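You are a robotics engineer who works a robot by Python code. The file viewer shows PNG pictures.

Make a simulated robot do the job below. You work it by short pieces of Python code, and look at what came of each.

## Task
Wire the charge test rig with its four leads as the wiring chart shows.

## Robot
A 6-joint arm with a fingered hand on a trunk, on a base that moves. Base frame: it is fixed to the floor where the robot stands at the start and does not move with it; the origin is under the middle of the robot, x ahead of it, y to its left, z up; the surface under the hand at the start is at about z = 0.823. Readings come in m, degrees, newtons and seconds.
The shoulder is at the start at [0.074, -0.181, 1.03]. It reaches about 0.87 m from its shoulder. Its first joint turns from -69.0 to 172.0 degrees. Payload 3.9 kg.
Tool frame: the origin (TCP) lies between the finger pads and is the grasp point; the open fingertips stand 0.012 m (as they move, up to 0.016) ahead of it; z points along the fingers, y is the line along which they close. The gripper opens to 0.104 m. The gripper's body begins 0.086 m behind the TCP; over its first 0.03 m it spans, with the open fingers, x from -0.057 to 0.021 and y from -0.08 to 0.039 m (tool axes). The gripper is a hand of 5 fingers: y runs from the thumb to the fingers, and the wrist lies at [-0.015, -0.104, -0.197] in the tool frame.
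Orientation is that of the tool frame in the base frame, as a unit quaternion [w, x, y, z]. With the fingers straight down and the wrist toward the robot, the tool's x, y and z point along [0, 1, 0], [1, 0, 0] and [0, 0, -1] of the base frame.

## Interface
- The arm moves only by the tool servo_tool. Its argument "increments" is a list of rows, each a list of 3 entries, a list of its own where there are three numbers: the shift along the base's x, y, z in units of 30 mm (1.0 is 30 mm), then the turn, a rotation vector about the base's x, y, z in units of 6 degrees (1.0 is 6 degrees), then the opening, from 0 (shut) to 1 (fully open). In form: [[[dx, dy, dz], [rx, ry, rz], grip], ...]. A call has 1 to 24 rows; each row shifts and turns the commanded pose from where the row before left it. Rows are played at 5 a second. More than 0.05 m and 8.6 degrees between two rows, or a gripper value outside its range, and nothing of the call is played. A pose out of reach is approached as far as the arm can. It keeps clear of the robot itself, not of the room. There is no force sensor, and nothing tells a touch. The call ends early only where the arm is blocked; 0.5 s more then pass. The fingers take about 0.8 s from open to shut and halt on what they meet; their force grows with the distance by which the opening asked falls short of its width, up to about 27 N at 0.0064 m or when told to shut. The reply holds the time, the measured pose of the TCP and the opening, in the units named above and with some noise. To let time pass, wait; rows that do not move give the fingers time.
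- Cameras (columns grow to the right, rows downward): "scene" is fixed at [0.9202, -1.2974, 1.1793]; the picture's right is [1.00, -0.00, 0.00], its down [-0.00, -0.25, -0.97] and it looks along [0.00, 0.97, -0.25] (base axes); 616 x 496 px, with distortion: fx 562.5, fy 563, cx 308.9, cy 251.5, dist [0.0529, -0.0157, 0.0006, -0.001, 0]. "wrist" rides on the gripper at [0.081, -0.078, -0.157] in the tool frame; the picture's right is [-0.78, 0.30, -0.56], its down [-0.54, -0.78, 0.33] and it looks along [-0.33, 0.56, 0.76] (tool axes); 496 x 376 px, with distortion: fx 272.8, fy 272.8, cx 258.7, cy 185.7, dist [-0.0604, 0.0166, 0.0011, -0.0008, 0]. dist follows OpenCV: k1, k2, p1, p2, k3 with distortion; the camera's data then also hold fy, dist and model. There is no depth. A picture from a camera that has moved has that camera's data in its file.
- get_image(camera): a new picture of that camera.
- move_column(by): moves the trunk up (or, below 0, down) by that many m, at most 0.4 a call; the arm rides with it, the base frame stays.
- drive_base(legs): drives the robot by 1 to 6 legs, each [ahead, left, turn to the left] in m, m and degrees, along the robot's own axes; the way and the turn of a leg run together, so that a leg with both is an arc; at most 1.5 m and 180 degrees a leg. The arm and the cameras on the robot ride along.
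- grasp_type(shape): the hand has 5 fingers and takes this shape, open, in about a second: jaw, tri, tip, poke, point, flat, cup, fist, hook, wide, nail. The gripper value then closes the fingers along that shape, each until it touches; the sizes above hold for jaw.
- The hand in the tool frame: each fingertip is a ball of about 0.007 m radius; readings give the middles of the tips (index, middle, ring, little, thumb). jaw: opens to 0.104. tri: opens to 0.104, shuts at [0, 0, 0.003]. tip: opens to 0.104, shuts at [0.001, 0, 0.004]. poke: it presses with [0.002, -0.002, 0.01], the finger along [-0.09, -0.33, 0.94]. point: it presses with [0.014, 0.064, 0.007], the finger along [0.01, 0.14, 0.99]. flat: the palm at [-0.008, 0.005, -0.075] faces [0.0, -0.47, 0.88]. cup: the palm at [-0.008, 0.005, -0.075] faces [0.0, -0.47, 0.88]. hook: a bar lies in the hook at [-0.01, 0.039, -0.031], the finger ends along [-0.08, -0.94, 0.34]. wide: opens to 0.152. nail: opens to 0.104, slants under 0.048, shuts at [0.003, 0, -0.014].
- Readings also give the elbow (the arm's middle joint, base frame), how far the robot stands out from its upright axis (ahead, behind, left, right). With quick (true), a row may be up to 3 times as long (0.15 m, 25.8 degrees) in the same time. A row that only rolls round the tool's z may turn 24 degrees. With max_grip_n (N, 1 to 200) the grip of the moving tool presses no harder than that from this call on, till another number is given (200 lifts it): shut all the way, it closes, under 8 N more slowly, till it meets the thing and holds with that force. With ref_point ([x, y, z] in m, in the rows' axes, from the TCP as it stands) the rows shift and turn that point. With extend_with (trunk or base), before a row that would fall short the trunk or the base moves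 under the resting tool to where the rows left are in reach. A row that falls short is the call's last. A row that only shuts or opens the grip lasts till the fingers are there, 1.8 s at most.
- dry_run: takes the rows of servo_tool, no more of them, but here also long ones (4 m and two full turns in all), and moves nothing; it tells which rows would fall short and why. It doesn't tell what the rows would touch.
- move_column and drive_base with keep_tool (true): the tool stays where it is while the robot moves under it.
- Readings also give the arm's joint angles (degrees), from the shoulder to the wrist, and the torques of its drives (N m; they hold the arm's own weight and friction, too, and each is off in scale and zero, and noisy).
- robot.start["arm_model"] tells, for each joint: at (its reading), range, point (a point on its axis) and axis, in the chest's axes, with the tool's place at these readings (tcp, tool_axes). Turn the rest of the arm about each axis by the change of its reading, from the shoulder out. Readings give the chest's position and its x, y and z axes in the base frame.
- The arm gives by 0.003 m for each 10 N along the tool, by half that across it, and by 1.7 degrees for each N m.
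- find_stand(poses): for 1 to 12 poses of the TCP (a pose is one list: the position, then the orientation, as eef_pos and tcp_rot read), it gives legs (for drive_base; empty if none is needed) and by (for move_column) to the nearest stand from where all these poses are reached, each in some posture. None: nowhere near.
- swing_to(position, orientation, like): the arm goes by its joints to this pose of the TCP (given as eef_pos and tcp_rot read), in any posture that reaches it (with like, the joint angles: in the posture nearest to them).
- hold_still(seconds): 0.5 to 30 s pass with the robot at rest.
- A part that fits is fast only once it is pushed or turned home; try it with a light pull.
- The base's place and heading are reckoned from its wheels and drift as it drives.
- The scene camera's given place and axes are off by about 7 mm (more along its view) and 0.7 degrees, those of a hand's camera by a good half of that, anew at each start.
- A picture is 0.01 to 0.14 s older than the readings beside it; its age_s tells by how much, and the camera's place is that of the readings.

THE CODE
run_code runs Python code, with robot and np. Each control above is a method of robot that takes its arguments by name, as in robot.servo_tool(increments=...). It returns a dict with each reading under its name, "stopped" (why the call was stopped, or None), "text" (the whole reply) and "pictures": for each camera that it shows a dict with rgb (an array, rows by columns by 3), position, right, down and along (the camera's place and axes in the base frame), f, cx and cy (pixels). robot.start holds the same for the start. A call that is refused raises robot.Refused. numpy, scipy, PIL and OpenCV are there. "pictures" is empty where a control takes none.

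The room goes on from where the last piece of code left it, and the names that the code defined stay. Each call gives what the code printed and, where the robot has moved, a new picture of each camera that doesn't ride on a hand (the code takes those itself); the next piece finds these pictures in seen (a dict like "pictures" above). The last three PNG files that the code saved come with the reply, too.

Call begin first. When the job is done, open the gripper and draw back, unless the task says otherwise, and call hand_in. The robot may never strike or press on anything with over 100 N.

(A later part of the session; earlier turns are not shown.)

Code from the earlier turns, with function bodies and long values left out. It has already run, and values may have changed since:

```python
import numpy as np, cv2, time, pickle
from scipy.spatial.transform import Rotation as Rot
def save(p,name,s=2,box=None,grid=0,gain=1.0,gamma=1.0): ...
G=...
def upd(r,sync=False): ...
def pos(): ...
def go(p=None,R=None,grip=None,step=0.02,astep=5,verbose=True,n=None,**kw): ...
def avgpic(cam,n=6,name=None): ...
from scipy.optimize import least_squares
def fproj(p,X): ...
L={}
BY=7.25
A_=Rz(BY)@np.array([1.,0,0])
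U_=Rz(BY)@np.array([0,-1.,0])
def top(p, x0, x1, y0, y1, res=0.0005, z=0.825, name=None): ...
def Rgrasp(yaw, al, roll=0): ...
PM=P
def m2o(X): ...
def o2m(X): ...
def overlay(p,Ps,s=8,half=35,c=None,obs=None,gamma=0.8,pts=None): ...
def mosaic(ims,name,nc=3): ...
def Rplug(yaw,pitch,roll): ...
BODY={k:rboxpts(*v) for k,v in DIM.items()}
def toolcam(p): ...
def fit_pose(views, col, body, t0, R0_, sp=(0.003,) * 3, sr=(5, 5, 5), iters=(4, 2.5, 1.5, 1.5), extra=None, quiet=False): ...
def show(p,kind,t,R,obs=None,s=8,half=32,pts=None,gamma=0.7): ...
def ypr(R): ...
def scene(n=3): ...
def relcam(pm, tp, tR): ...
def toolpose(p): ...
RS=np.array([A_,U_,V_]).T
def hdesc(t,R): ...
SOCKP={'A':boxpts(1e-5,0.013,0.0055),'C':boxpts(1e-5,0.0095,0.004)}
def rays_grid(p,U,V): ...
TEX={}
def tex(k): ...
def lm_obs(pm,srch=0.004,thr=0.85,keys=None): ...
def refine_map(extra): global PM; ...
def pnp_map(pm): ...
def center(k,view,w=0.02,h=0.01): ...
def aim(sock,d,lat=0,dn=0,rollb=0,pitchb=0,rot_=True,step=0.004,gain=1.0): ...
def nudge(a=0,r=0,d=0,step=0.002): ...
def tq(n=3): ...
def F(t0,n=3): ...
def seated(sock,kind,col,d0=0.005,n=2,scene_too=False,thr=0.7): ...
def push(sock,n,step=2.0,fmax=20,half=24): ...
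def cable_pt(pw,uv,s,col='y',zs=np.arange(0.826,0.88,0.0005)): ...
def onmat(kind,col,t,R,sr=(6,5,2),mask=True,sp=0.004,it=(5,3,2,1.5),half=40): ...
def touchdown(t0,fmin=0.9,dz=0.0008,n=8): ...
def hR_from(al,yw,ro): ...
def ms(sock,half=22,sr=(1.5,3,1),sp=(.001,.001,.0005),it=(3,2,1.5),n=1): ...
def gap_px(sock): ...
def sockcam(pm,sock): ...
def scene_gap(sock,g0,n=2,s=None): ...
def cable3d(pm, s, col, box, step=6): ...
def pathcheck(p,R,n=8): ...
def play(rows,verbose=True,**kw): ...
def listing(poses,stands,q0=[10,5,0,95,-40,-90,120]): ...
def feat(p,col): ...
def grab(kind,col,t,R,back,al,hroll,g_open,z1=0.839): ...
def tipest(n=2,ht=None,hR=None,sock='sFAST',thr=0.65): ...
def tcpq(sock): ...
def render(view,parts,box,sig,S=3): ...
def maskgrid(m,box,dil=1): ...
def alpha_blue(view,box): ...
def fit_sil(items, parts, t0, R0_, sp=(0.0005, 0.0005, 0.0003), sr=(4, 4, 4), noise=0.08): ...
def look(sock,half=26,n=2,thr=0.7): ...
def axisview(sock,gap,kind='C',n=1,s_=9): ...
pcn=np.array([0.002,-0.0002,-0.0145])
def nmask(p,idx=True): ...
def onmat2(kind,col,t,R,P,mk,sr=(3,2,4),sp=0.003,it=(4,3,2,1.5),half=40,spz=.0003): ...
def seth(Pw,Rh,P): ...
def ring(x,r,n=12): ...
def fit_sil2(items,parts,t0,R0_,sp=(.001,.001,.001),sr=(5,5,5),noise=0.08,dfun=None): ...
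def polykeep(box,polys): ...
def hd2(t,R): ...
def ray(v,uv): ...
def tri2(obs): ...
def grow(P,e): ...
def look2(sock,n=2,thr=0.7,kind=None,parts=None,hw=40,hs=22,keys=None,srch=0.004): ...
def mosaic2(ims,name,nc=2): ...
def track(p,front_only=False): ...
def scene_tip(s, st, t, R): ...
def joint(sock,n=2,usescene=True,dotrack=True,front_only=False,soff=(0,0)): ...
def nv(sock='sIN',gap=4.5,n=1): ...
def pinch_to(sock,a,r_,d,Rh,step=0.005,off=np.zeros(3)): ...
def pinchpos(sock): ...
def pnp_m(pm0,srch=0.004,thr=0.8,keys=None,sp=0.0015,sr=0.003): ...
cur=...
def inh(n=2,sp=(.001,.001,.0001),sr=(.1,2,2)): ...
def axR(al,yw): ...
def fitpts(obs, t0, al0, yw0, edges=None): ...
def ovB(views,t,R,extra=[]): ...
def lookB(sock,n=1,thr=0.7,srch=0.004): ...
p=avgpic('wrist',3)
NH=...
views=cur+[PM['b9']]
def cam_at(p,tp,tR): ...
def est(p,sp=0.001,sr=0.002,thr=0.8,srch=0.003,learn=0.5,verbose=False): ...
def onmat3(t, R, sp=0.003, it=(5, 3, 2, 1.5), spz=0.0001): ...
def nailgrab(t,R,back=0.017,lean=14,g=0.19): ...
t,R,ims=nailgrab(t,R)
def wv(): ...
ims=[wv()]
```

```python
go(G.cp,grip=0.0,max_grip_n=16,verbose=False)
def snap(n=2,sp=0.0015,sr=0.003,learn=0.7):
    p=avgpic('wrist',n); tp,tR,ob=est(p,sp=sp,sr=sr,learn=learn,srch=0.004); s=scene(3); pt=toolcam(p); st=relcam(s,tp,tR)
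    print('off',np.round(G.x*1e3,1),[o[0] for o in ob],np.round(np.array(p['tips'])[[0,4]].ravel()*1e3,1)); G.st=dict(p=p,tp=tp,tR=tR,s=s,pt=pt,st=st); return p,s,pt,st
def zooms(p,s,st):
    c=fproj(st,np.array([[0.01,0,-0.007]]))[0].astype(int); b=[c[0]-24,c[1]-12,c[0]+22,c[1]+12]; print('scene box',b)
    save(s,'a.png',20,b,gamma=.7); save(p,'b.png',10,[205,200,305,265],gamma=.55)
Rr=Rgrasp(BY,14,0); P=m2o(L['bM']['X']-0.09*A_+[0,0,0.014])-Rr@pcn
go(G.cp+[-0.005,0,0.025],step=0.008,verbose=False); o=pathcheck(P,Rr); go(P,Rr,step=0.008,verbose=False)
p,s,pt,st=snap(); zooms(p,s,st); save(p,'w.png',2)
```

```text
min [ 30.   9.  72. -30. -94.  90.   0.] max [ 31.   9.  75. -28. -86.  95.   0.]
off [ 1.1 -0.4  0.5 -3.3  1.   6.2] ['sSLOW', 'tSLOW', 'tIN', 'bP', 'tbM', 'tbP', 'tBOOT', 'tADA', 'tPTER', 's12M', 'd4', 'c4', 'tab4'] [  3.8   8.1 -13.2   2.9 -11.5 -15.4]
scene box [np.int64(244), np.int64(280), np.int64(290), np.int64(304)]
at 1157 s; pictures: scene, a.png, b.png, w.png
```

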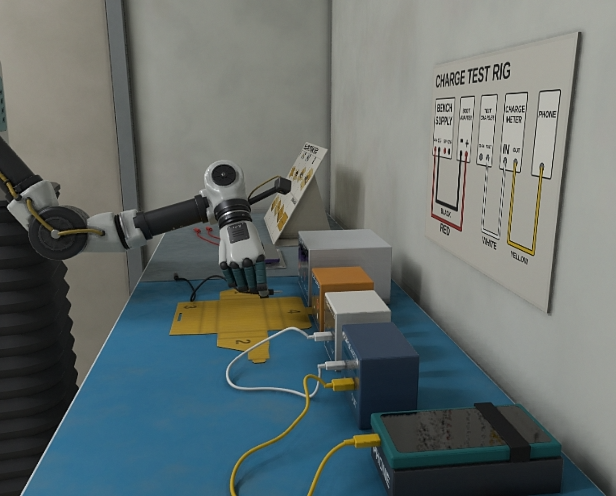

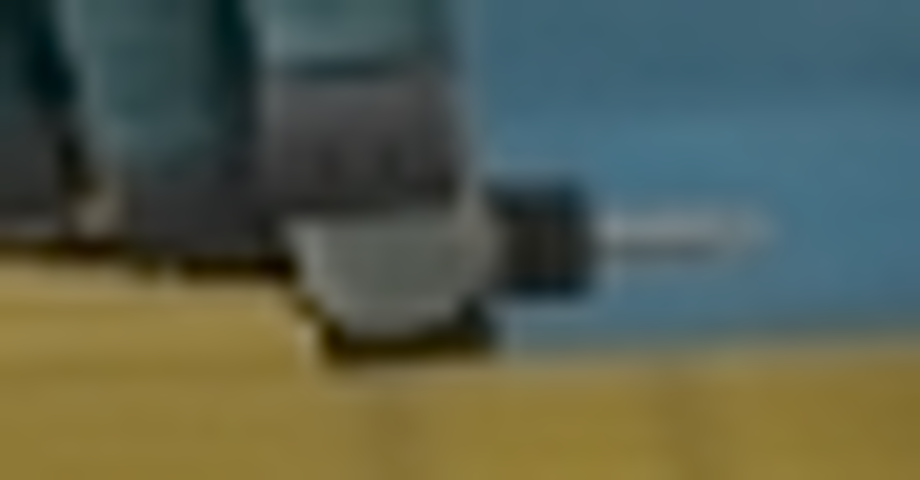

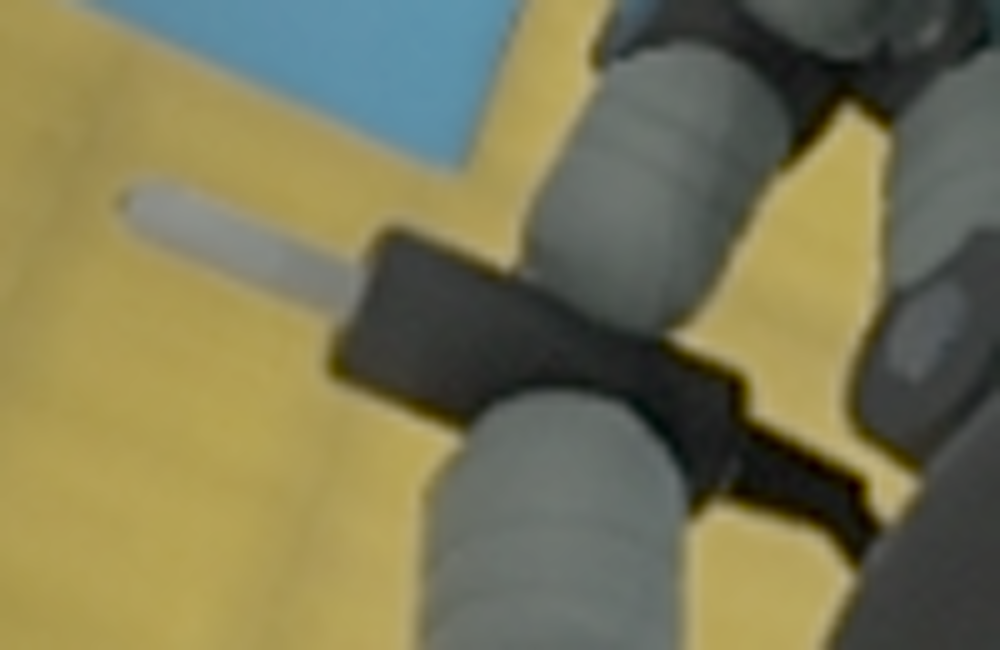

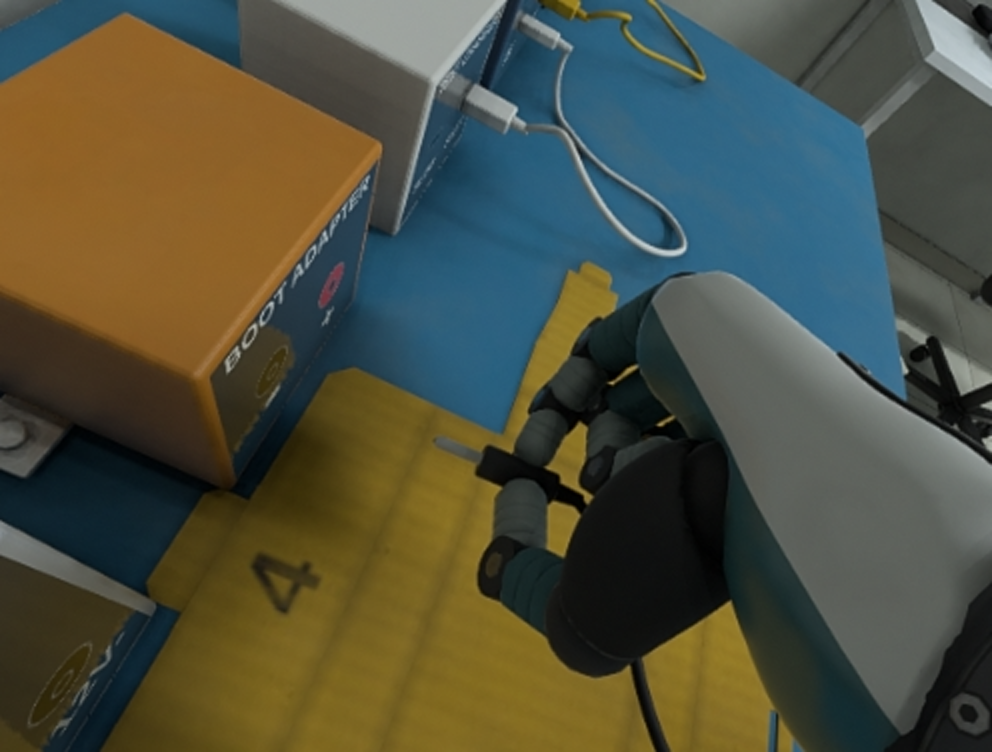

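```python
t,R=fitpts([(pt,0.016,(216.4,219.5),(.3,.2),0),(pt,0,(240.7,229.3),(.3,.2),0),(pt,-0.036,(289.5,250.3),(1,.4),0),(st,0.016,(282.25,290.95),(.4,.15),1),(st,0,(273.1,291.4),(.4,.15),1),(st,-0.036,(252.3,292.3),(3,.5),1)],np.array([0.018,-0.002,-0.006]),14,0); print(hd2(t,R))
G.ht,G.hR=t,R; ims=ovB((pt,st),t,R)
PF=np.array([0.005,0.036,-0.024])
def spatch(s,uv,w,h,S=4):
    U,V=np.meshgrid(uv[0]+np.arange(-w*S,w*S+1)/S,uv[1]+np.arange(-h*S,h*S+1)/S); return cv2.remap(s['rgb'].astype(np.float32).mean(2),U.astype(np.float32),V.astype(np.float32),cv2.INTER_CUBIC)
def setsref(): G.sref=spatch(G.st['s'],fproj(G.st['st'],PF[None])[0],5,7)
def smatch(s,tp,tR):
    uv=fproj(s,(tp+tR@PF)[None])[0]; I=spatch(s,uv,8,10); m=cv2.matchTemplate(I,G.sref,cv2.TM_CCOEFF_NORMED); j,i=np.unravel_index(m.argmax(),m.shape)
    if i in (0,24) or j in (0,24): return uv,0
    pk=lambda a,b,c:(a-c)/(2*(a-2*b+c)); return uv+(np.array([i+pk(*m[j,i-1:i+2]),j+pk(*m[j-1:j+2,i])])-12)/4,m.max()
def est2(p,s,sp=0.001,sr=0.002,thr=0.8,srch=0.003,learn=0.6):
    c0=o2m(G.cp); R0_=G.T[0].T@G.cR; pose=lambda x:(c0+x[:3],Rot.from_rotvec(x[3:]).as_matrix()@R0_); q0=cam_at(p,*pose(G.off))
    ob=lm_obs(q0,srch,thr); uvs,sc=smatch(s,*pose(G.off))
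    X=np.array([L[o[0]]['X'] for o in ob]).reshape(-1,3); uv=np.array([o[1] for o in ob]).reshape(-1,2); dv=X-q0['position']
    cs=np.abs([d@np.cross(L[o[0]]['U'],L[o[0]]['V'])/np.linalg.norm(d) for d,o in zip(dv,ob)]); sg=(0.12/np.minimum(cs/0.35,1)**2).reshape(-1,1)
    def f(x):
        tp,tR=pose(x); r=[(x[:3]-G.off[:3])/sp,(x[3:]-G.off[3:])/sr]
        if sc>0.8: r.append((fproj(s,(tp+tR@PF)[None])[0]-uvs)/np.array([0.3,0.12]))
        if ob: r.append(((fproj(cam_at(p,tp,tR),X)-uv)/sg).ravel())
        return np.concatenate(r)
    s_=least_squares(f,G.off,loss='soft_l1',f_scale=2,x_scale=0.001); x=s_.x; G.off=G.off+learn*(x-G.off); G.x=x; G.info=(round(float(sc),2),np.round(s_.fun[6:8],1),[o[0] for o in ob])
    return pose(x)
def lookB(sock,n=1,**kw):
    p=avgpic('wrist',n); s=scene(2); tp,tR=est2(p,s,**kw); pt=toolcam(p); st=relcam(s,tp,tR)
    t,R=G.ht,G.hR; tl=t+R[:,0]*0.016; tip=tR@tl+tp; e=RS.T@(tip-L[sock]['X']); a=RS.T@tR@R[:,0]
    G.st=dict(p=p,pm=cam_at(p,tp,tR),tp=tp,tR=tR,e=e,s=s,st=st,pt=pt,tip=tip)
    print('tip',np.round(e*1e3,2),'axis',np.round(np.degrees(a[1:]),1),'off',np.round(G.x*1e3,1),*G.info,np.round(np.array(p['tips'])[[0,4]].ravel()*1e3,1))
    return ovB((pt,st),t,R,[(SOCKP['B']@RS.T+L[sock]['X']-tp)@tR])
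setsref(); lookB('bM',learn=1)
aim('bM',-0.035,0,0,step=0.006); ims+=lookB('bM')
aim('bM',-0.012,0,0,rot_=False,step=0.005); ims+=lookB('bM')
mosaic2(ims,'m.png',2); save(G.st['p'],'w.png',2)
```

```text
res [ 1.6  0.1 -2.   0.   0.5 -0.3 -0.6  0.1 -0.4 -0.3 -0.  -0.   0.9  0.5]
in tool [17.57 -3.16 -6.88] alpha 14.2 yaw -1.7 roll 0.0
tip [-56.02  -2.88 -10.73] axis [-1.6  0.3] off [ 1.1 -0.4  0.5 -3.3  0.8  6.4] 0.99 [-0.1  0.2] ['sSLOW', 'tSLOW', 'tIN', 'bP', 'tbM', 'tbP', 'tBOOT', 'tADA', 'tPTER', 's12M', 'd4', 'c4', 'tab4'] [  3.8   8.1 -13.2   2.9 -11.5 -15.4]
tip [-35.54   0.6   -0.52] axis [0.1 0.1] off [ 0.6 -1.   1.  -3.3  2.6  4.5] 0.93 [-0.5  1.2] ['bP', 'tbM', 'tbP', 'tBOOT', 'tADA', 'tPTER', 'd4', 'c4', 'tab4'] [  3.8   8.1 -13.2   2.9 -11.5 -15.4]
tip [-12.27  -1.91   0.88] axis [-0.   0.1] off [ 0.1  0.8  0.2 -5.   3.   6.9] 0.92 [0.8 0.8] ['d4', 'k1'] [  3.8   8.1 -13.2   2.9 -11.5 -15.4]
at 1159 s; pictures: scene, m.png, w.png
```

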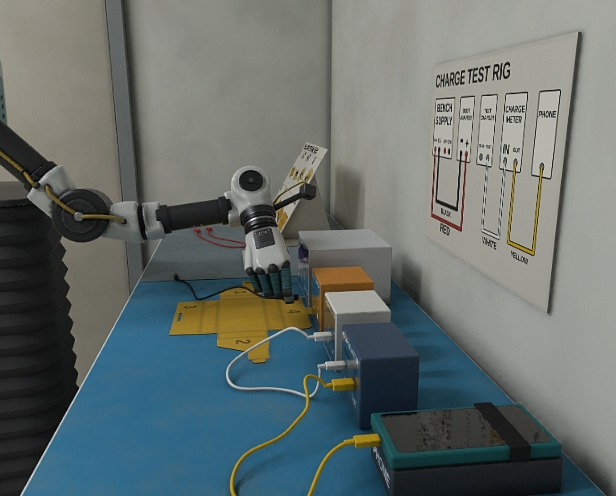

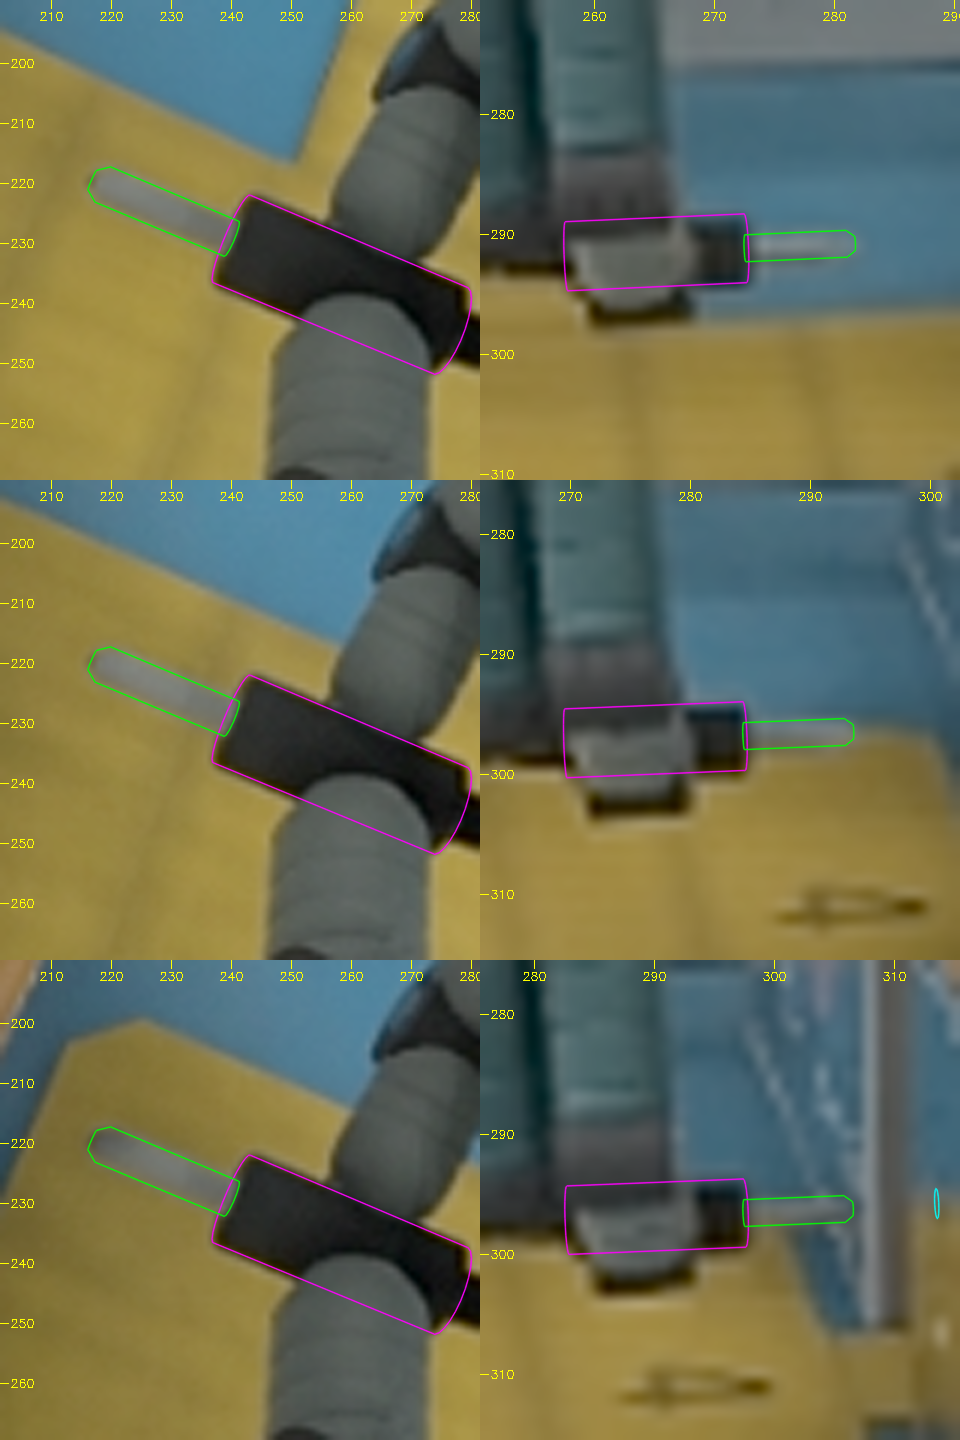

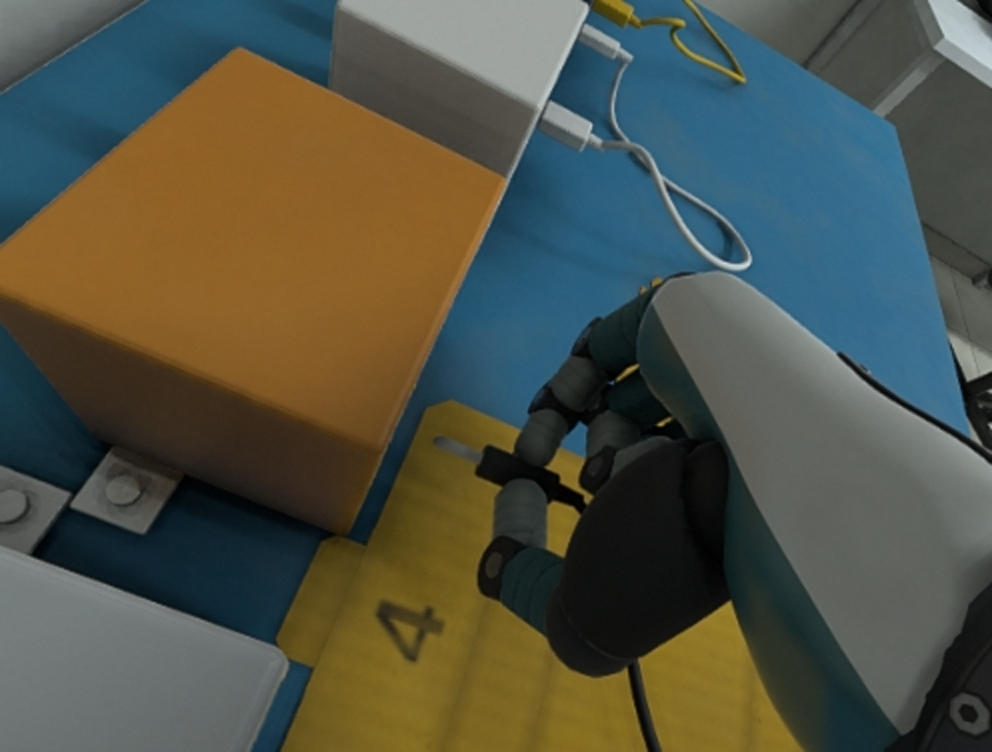

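```python
pm=G.st['pm']; print(np.round(RS.T@(pos()-G.cp)*1e3,1))
print([(o[0],np.round(o[3],2),round(o[2],2)) for o in lm_obs(pm,0.003,0.5,['d4','k1','c4','tab4'])])
WA=(BODY['A']+[-0.0008,0,0])@RS.T+L['sFAST']['X']
ims=[overlay(pm,[WA],8,30,c=fproj(pm,WA.mean(0)[None])[0],gamma=.7),overlay(PM['b9'],[WA],8,30,c=fproj(PM['b9'],WA.mean(0)[None])[0],gamma=.7)]
a=top(pm,0.88,0.94,-0.41,-0.35,0.000125,0.8252,None); b=top(PM['b9'],0.88,0.94,-0.41,-0.35,0.000125,0.8252,None)
mosaic2(ims+[a,b],'m.png',2)
```

```text
[-0.5 -1.  -1.1]
[('d4', array([0.06, 0.07]), 0.96), ('k1', array([-0.08, -0.04]), 0.96), ('c4', array([-0.09, -0.39]), 0.79), ('tab4', array([ 1.05, -2.76]), 0.79)]
at 1159 s; pictures: m.png
```

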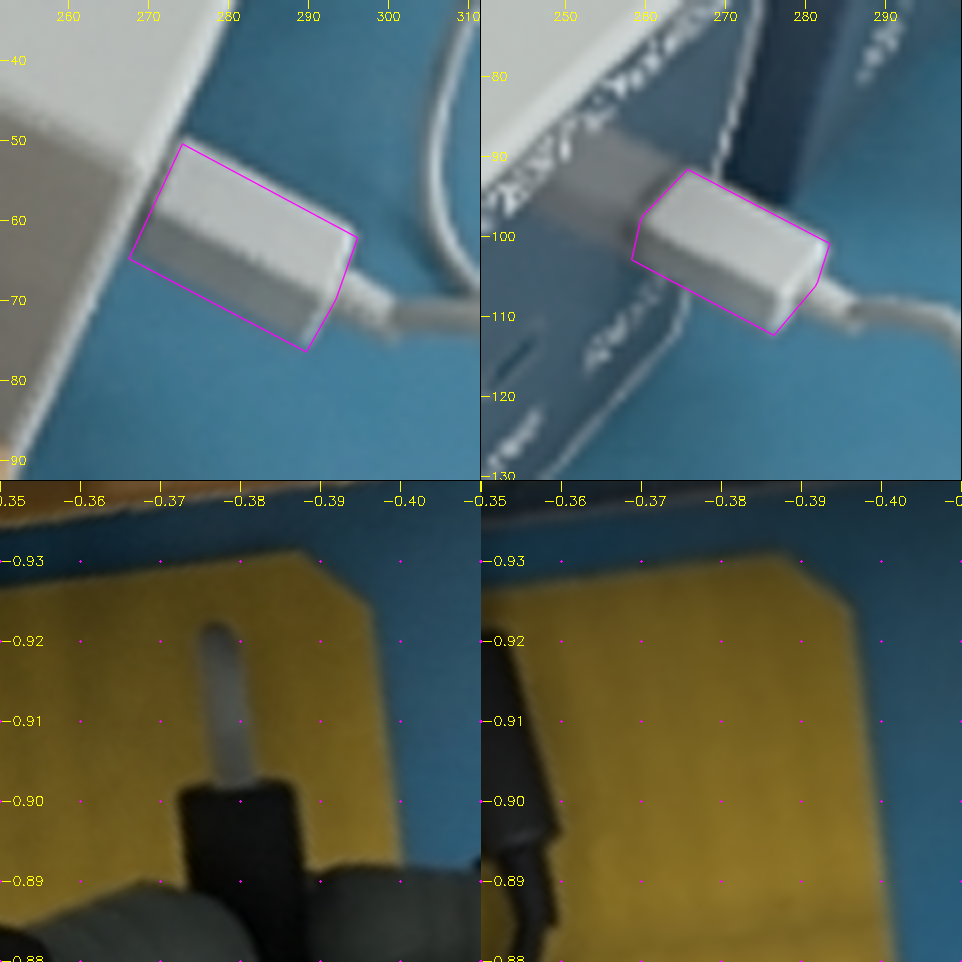

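```python
import inspect
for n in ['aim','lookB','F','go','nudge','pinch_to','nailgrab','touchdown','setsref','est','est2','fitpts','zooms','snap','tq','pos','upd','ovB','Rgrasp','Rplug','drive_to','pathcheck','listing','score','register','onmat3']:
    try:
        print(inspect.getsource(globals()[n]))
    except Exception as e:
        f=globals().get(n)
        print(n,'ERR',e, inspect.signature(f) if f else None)
```

```text
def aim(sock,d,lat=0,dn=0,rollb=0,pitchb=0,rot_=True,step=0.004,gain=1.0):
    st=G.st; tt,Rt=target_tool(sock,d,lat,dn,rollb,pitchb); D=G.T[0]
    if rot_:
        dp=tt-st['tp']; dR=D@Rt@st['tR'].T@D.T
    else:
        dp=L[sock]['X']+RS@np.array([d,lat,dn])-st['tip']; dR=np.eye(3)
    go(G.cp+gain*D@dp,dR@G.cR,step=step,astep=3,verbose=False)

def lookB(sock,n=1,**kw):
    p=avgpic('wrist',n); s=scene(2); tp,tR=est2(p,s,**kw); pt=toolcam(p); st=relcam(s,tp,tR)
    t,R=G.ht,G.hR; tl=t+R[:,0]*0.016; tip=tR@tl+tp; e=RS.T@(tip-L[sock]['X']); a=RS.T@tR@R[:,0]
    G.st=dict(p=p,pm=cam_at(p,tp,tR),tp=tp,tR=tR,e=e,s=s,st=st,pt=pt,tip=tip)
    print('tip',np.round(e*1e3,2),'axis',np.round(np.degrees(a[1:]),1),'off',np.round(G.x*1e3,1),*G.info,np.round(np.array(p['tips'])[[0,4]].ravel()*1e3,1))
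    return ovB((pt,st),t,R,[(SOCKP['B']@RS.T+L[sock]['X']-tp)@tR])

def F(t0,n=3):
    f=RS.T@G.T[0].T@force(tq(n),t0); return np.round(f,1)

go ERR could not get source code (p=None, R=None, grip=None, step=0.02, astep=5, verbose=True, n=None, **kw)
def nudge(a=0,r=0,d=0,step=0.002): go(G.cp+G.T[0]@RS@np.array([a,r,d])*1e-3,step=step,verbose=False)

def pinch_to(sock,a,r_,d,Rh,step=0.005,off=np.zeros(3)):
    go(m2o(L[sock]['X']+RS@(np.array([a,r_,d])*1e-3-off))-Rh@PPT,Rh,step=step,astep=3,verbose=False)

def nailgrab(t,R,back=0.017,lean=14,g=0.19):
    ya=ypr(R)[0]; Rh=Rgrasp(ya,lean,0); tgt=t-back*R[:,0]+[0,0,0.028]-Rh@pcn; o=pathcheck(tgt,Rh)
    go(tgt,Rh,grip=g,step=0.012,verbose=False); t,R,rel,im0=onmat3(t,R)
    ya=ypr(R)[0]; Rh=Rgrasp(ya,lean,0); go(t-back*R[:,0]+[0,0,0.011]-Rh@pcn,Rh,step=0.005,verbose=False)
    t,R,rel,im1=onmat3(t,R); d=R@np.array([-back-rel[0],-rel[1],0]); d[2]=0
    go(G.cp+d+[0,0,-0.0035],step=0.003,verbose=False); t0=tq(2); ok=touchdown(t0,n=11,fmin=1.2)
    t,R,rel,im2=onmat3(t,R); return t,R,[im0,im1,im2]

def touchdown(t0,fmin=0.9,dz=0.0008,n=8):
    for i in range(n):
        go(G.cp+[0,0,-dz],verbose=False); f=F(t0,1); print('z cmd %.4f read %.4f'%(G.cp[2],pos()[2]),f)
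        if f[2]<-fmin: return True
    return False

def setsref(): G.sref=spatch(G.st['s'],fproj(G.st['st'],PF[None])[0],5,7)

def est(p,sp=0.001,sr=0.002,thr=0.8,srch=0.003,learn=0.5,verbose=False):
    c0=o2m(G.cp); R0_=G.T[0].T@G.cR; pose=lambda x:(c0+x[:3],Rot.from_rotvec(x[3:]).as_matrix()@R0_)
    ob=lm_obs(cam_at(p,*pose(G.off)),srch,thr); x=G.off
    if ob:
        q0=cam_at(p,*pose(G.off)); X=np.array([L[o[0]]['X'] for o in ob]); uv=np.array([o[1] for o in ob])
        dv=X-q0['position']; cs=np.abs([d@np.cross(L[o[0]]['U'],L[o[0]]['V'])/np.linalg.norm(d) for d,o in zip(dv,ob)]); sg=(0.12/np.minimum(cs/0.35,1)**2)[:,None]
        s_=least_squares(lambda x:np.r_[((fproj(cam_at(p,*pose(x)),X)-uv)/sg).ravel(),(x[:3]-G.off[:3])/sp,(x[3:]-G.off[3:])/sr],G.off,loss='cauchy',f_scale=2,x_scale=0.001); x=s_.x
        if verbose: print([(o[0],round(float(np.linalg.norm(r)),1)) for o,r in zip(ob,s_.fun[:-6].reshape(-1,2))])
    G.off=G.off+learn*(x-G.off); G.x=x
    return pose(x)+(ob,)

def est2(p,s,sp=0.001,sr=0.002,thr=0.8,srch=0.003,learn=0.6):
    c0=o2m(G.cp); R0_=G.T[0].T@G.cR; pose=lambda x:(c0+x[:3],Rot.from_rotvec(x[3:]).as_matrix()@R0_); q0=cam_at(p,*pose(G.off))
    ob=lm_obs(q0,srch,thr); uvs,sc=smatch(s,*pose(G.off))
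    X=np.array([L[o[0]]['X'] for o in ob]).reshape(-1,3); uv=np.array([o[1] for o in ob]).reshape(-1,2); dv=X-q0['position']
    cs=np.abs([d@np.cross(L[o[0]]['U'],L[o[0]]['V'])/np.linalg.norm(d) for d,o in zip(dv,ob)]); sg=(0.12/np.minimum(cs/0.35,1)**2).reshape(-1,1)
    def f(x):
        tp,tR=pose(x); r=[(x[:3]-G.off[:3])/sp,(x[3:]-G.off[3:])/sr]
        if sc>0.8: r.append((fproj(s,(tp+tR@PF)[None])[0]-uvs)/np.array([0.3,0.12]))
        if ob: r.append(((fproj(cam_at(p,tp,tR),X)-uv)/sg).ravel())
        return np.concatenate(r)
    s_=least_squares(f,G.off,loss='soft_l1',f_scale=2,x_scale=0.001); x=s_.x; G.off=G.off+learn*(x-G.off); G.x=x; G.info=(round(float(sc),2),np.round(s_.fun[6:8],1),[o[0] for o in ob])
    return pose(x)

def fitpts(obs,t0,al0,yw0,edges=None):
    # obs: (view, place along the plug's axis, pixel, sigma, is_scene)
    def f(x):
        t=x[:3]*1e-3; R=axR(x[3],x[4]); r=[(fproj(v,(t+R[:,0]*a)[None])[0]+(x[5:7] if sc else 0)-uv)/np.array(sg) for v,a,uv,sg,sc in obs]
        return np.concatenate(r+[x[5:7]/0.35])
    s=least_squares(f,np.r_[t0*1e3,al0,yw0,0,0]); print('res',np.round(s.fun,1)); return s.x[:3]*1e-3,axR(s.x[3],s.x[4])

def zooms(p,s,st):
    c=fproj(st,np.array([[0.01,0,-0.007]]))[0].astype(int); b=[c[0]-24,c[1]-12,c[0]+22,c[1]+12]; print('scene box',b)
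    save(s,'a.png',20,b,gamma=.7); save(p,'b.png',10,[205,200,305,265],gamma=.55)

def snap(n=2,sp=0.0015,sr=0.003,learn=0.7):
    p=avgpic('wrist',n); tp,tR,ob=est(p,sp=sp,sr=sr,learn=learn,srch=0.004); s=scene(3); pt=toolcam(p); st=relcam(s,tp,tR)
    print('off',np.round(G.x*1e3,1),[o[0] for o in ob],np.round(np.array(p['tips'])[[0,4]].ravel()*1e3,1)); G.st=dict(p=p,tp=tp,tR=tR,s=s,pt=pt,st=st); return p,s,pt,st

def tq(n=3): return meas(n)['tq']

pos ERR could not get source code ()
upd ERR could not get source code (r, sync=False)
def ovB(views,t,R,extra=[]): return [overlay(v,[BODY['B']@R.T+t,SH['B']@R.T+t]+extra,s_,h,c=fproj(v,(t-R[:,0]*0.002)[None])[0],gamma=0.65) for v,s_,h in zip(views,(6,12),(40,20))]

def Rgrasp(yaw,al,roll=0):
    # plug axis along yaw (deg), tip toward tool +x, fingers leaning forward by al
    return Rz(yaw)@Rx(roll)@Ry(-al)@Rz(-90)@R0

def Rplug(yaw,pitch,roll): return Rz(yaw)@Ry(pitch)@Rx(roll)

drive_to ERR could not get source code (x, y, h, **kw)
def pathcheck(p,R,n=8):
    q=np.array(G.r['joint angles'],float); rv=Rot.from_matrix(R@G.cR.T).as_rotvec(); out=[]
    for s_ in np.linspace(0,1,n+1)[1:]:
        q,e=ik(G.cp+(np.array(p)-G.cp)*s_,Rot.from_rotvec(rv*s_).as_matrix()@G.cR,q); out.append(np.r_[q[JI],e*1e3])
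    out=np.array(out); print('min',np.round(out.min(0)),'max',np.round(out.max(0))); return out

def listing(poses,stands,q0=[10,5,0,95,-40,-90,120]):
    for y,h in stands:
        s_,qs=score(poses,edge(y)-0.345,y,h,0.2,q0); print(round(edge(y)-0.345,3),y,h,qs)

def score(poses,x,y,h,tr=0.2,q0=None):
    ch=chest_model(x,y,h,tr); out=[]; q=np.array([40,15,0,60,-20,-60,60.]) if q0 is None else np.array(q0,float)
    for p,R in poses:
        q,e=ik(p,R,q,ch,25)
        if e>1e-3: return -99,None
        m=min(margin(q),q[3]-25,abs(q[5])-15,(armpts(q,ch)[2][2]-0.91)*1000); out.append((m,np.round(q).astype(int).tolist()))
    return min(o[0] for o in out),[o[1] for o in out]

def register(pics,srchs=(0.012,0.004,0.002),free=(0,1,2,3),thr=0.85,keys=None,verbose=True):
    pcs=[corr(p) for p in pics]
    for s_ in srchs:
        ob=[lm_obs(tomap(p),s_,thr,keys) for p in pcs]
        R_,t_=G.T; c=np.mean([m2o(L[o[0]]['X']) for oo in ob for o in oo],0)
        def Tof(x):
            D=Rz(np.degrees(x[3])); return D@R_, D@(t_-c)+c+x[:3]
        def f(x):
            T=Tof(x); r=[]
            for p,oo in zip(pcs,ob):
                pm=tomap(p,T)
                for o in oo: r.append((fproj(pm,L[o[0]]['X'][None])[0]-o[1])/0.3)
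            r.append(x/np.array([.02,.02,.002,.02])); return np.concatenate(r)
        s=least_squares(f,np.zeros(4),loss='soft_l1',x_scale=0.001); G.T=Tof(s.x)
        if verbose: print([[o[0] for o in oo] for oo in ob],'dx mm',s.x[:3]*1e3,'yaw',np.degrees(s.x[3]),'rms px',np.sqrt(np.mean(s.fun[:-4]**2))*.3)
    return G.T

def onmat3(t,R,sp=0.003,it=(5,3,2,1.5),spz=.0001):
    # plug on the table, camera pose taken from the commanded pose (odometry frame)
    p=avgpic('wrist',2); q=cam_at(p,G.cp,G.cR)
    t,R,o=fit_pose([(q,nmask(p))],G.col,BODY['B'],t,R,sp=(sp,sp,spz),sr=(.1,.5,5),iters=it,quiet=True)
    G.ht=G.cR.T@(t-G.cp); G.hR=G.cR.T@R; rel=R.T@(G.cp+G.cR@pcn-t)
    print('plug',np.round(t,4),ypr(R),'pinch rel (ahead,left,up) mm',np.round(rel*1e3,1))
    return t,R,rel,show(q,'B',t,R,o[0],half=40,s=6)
at 1159 s; pictures: none, as the robot has not moved
```

```python
aim('bM',-0.004,0,0,rot_=False)
ims=lookB('bM',n=2,thr=0.75); mosaic(ims) if False else None
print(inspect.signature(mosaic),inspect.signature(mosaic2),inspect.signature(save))
zooms(G.st['p'],G.st['s'],G.st['st'])
mosaic2(ims)
```

```text
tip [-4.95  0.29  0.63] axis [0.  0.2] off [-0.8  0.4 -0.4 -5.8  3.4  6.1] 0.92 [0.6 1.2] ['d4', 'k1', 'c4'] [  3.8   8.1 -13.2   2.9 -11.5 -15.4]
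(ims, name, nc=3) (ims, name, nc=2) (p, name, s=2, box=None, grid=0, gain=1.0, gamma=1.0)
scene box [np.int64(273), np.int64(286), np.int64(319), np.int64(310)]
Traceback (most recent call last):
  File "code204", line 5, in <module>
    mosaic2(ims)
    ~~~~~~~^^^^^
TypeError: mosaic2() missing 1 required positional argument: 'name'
at 1160 s; pictures: scene, a.png, b.png
```

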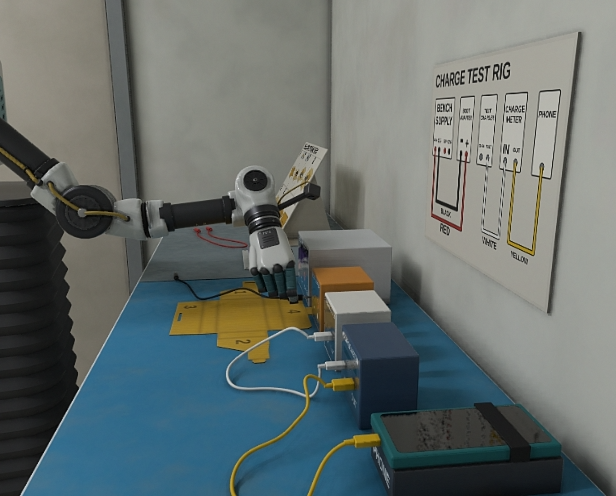

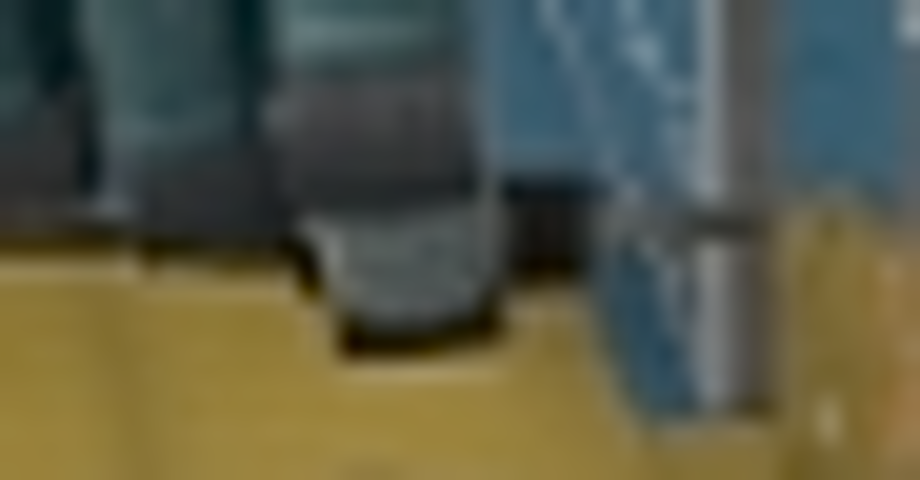

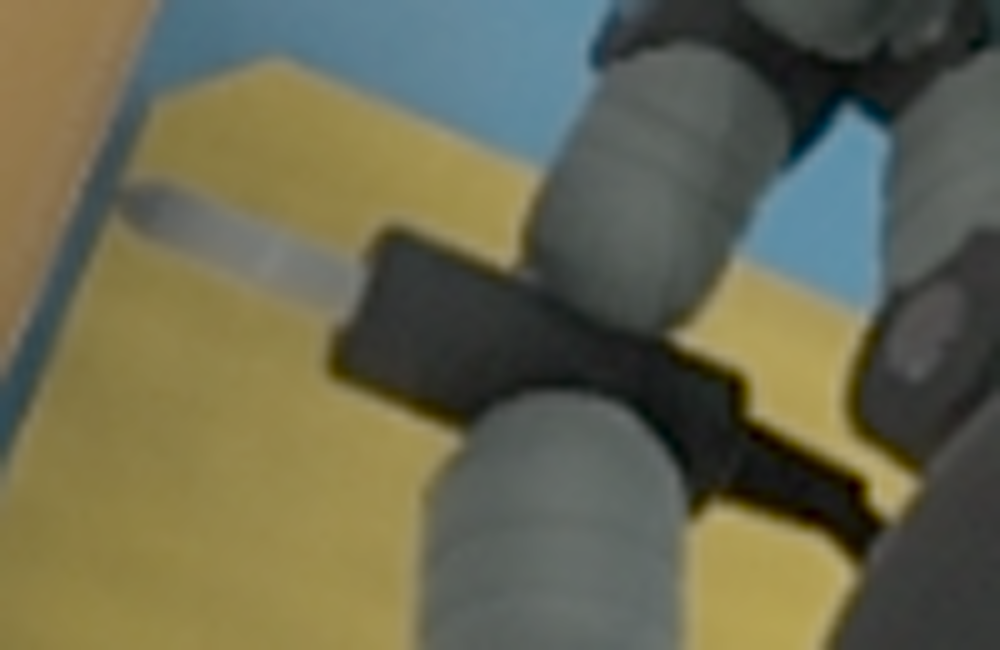

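```python
t1=tq(4)
nudge(2.5,-0.1,-0.4)
print(F(t1))
ims=lookB('bM',n=2,thr=0.75); mosaic2(ims,'c.png')
save(G.st['p'],'a.png',2)
```

```text
[-0.1 -0.3 -0.1]
tip [-1.85  1.41 -0.81] axis [-0.   0.2] off [-0.1 -0.8  0.6 -6.9  3.2  6.8] 0.89 [1.4 0.8] ['d4', 'k1'] [  3.8   8.1 -13.2   2.9 -11.5 -15.4]
at 1165 s; pictures: scene, c.png, a.png
```

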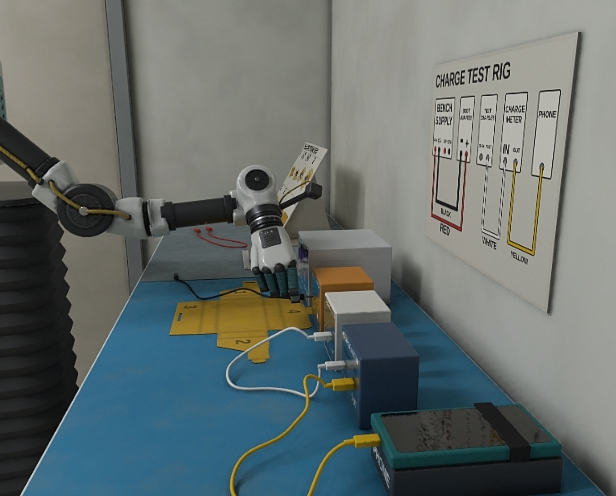

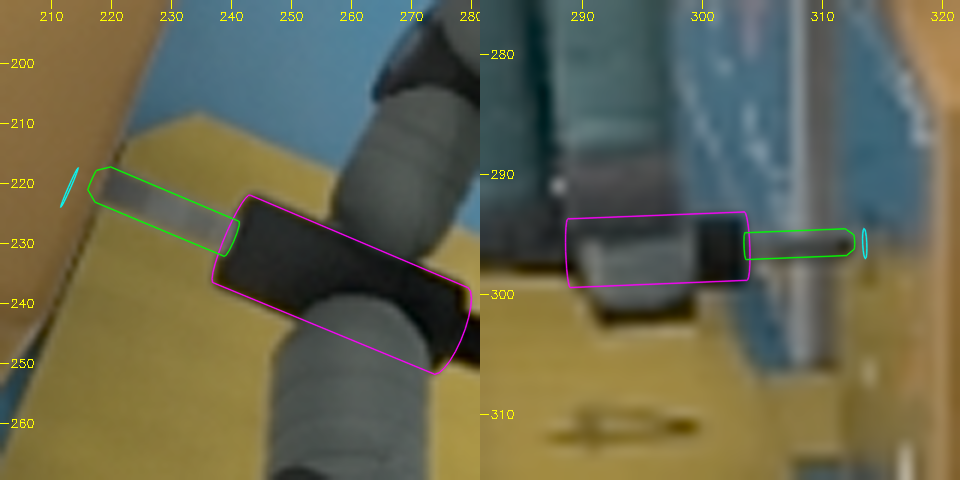

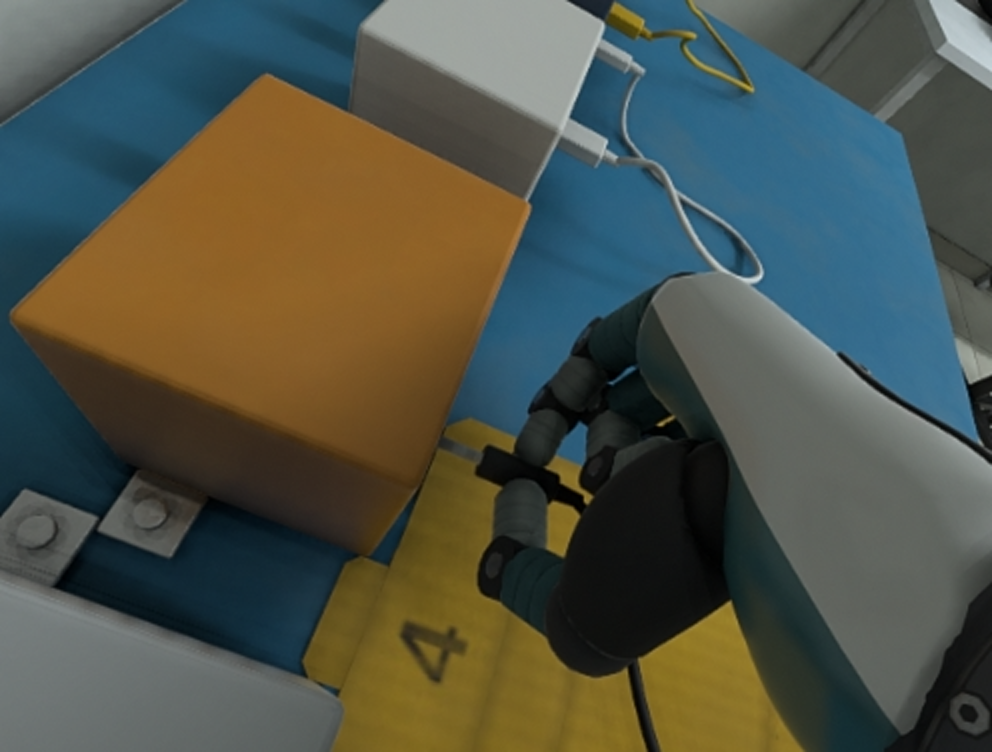

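```python
for thr in (0.7,0.6):
    ims=lookB('bM',n=3,thr=thr,learn=0.3)
print({k:np.round(v['X'],4).tolist() for k,v in L.items()})
pm=G.st['pm']
print({k:np.round(fproj(pm,v['X'][None])[0],1).tolist() for k,v in L.items()})
print(pos(),G.cp)
```

```text
tip [-1.84  1.39 -0.8 ] axis [-0.   0.2] off [-0.1 -0.8  0.6 -7.4  3.1  7. ] 0.89 [1.4 0.6] ['d4', 'k1'] [  3.8   8.1 -13.2   2.9 -11.5 -15.4]
tip [-1.87  1.36 -0.58] axis [0.  0.1] off [-0.1 -0.7  0.4 -6.4  3.   6.3] 0.88 [1.3 1.8] ['d4', 'k1', 'c4'] [  3.8   8.1 -13.2   2.9 -11.5 -15.4]
{'sSLOW': [0.9523, -0.4959, 0.8685], 'sFAST': [0.9577, -0.5374, 0.8684], 'tSLOW': [0.9525, -0.4958, 0.8463], 'tFAST': [0.9579, -0.5375, 0.8461], 'tTEST': [0.952, -0.4927, 0.9038], 'tGER': [0.9583, -0.5403, 0.9035], 'sIN': [0.9702, -0.6346, 0.8681], 'sOUT': [0.9768, -0.6863, 0.8679], 'tIN': [0.9704, -0.6347, 0.8458], 'tOUT': [0.977, -0.6862, 0.8457], 'tCHA': [0.9703, -0.6334, 0.9033], 'tMET': [0.9774, -0.6893, 0.9029], 'sPH': [0.9918, -0.8044, 0.8676], 'tPH': [0.994, -0.8042, 0.8404], 'two': [0.8215, -0.4571, 0.8277], 'tab': [0.8517, -0.5221, 0.8252], 'yel': [1.1927, -0.6052, 1.0019], 'whi': [1.1813, -0.5207, 1.0027], 'bM': [0.935, -0.3578, 0.8688], 'bP': [0.9401, -0.3977, 0.8687], 'tbM': [0.935, -0.358, 0.8501], 'tbP': [0.9399, -0.3976, 0.8479], 'tBOOT': [0.9343, -0.3528, 0.9037], 'tADA': [0.9382, -0.3827, 0.9036], 'tPTER': [0.9411, -0.4056, 0.9036], 's12M': [0.9232, -0.2653, 0.8689], 's12P': [0.9186, -0.2295, 0.8689], 't12M': [0.9232, -0.2648, 0.8465], 't12P': [0.9186, -0.2293, 0.8465], 's4M': [0.912, -0.1777, 0.869], 's4P': [0.9075, -0.1417, 0.869], 't4M': [0.912, -0.1772, 0.8472], 't4P': [0.9073, -0.1412, 0.8472], 'tBEN': [0.9099, -0.1602, 0.9286], 'tCH': [0.9143, -0.1952, 0.9287], 'tPLY': [0.9204, -0.2431, 0.9287], 'd4': [0.8982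, -0.312, 0.8251], 'k1': [0.9971, -0.3019, 0.8264], 'k2': [0.9959, -0.0882, 0.8263], 'c4': [0.9231, -0.3903, 0.8253], 'tab4': [0.9265, -0.2919, 0.8252], 'd1': [0.7854, -0.1944, 0.8251]}
{'sSLOW': [267.9, 89.5], 'sFAST': [278.0, 65.2], 'tSLOW': [259.2, 106.1], 'tFAST': [269.5, 81.8], 'tTEST': [283.1, 59.6], 'tGER': [294.0, 32.6], 'sIN': [295.6, 22.9], 'sOUT': [302.7, 6.0], 'tIN': [287.7, 38.7], 'tOUT': [295.1, 21.3], 'tCHA': [309.5, -5.6], 'tMET': [316.2, -22.0], 'sPH': [315.2, -23.3], 'tPH': [305.8, -7.0], 'two': [351.2, 211.0], 'tab': [338.1, 153.3], 'yel': [84.6, -360.8], 'whi': [-63.0, -497.4], 'bM': [213.2, 220.5], 'bP': [233.3, 171.6], 'tbM': [207.5, 229.9], 'tbP': [226.1, 185.4], 'tBOOT': [223.9, 205.1], 'tADA': [241.5, 161.3], 'tPTER': [252.7, 133.7], 's12M': [140.9, 397.2], 's12P': [93.8, 511.6], 't12M': [141.0, 390.0], 't12P': [102.4, 483.3], 's4M': [-150.2, 1068.8], 's4P': [-2272.9, 5882.2], 't4M': [-34.8, 797.1], 't4P': [-647.1, 2157.9], 'tBEN': [-1051297.4, 2639524.1], 'tCH': [-2446.3, 6742.1], 'tPLY': [82.6, 579.6], 'd4': [215.7, 323.5], 'k1': [73.1, 265.9], 'k2': [-24048.7, 25856.1], 'c4': [233.1, 214.6], 'tab4': [162.2, 334.5], 'd1': [308.6, 701.5]}
[ 0.8976 -0.3716  0.8568] [ 0.8984 -0.3708  0.857 ]
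at 1165 s; pictures: none, as the robot has not moved
```

```python
nudge(0,-1.1,0.4)
ims=lookB('bM',n=2,thr=0.6,learn=0.4); print(F(t1), pos()-G.cp)
mosaic2(ims,'c.png')
```

```text
tip [-1.77  0.72 -0.52] axis [0.  0.1] off [ 0.1 -1.2  0.7 -6.5  2.9  5.9] 0.89 [1.2 1.7] ['d4', 'k1', 'c4'] [  3.8   8.1 -13.2   2.9 -11.5 -15.4]
[-0.2 -0.4 -0.2] [ 0.0005 -0.0013  0.0016]
at 1167 s; pictures: scene, c.png
```

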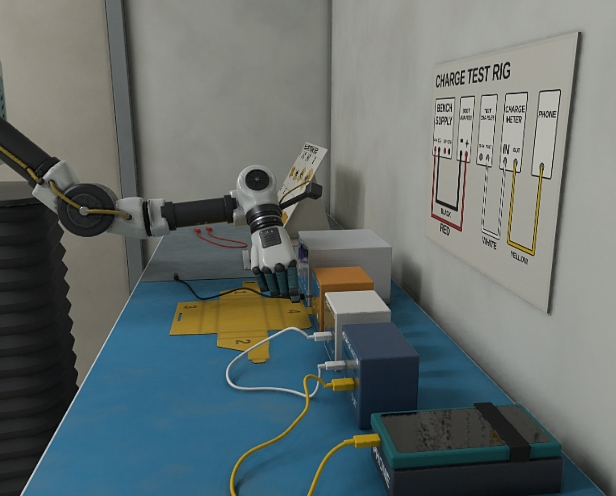

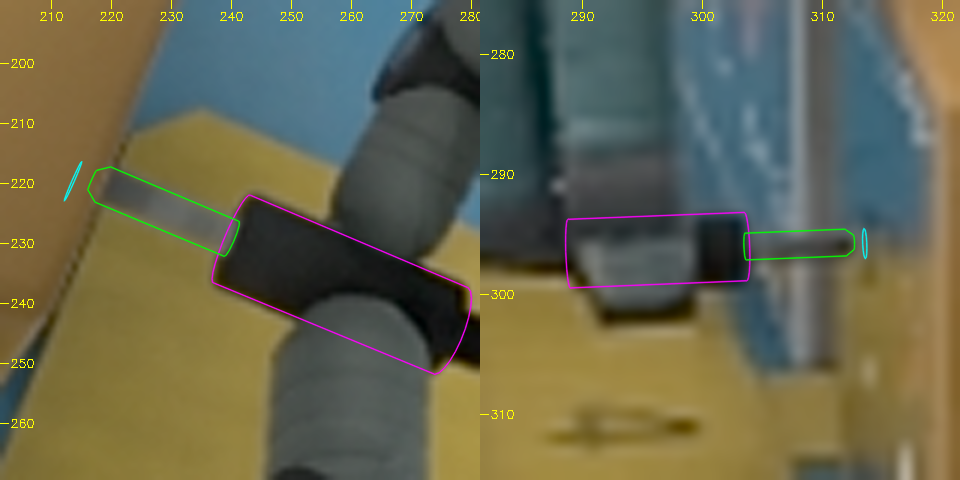

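```python
nudge(0.8,-0.5,0.5)
ims=lookB('bM',n=1,thr=0.6,learn=0.4); print(F(t1))
for i in range(3):
    nudge(1.3,0,0); f=F(t1); print(f)
    ims=lookB('bM',n=1,thr=0.6,learn=0.4)
    if f[0]<-3: break
mosaic2(ims,'c.png')
```

```text
tip [-1.6  -0.01 -0.63] axis [0.1 0.1] off [-0.6 -1.   1.3 -6.5  2.6  5.2] 0.9 [0.9 0.6] ['d4', 'k1', 'c4'] [  3.8   8.1 -13.2   2.9 -11.5 -15.4]
[0.1 0.  0.1]
[0.  0.  0.2]
tip [ 0.57 -0.89 -0.26] axis [0.2 0.1] off [ 0.1  0.1  0.9 -6.5  2.5  3. ] 0.93 [-0.1  0.2] ['d4', 'k1', 'c4'] [  3.8   8.1 -13.2   2.9 -11.5 -15.4]
[-0.2  0.3  0.1]
tip [ 2.65 -0.79  0.22] axis [-0.   0.1] off [ 0.9 -0.1  0.5 -7.6  2.8  6.5] 0.87 [1.  0.5] ['d4', 'k1'] [  3.8   8.1 -13.2   2.9 -11.5 -15.4]
[-0.8  0.6  0.2]
tip [ 3.85 -0.88  0.26] axis [0.  0.1] off [ 0.8  0.   0.4 -7.9  2.7  6.4] 0.89 [1.1 0.4] ['d4', 'k1'] [  3.8   8.1 -13.2   2.9 -11.5 -15.4]
at 1175 s; pictures: scene, c.png
```

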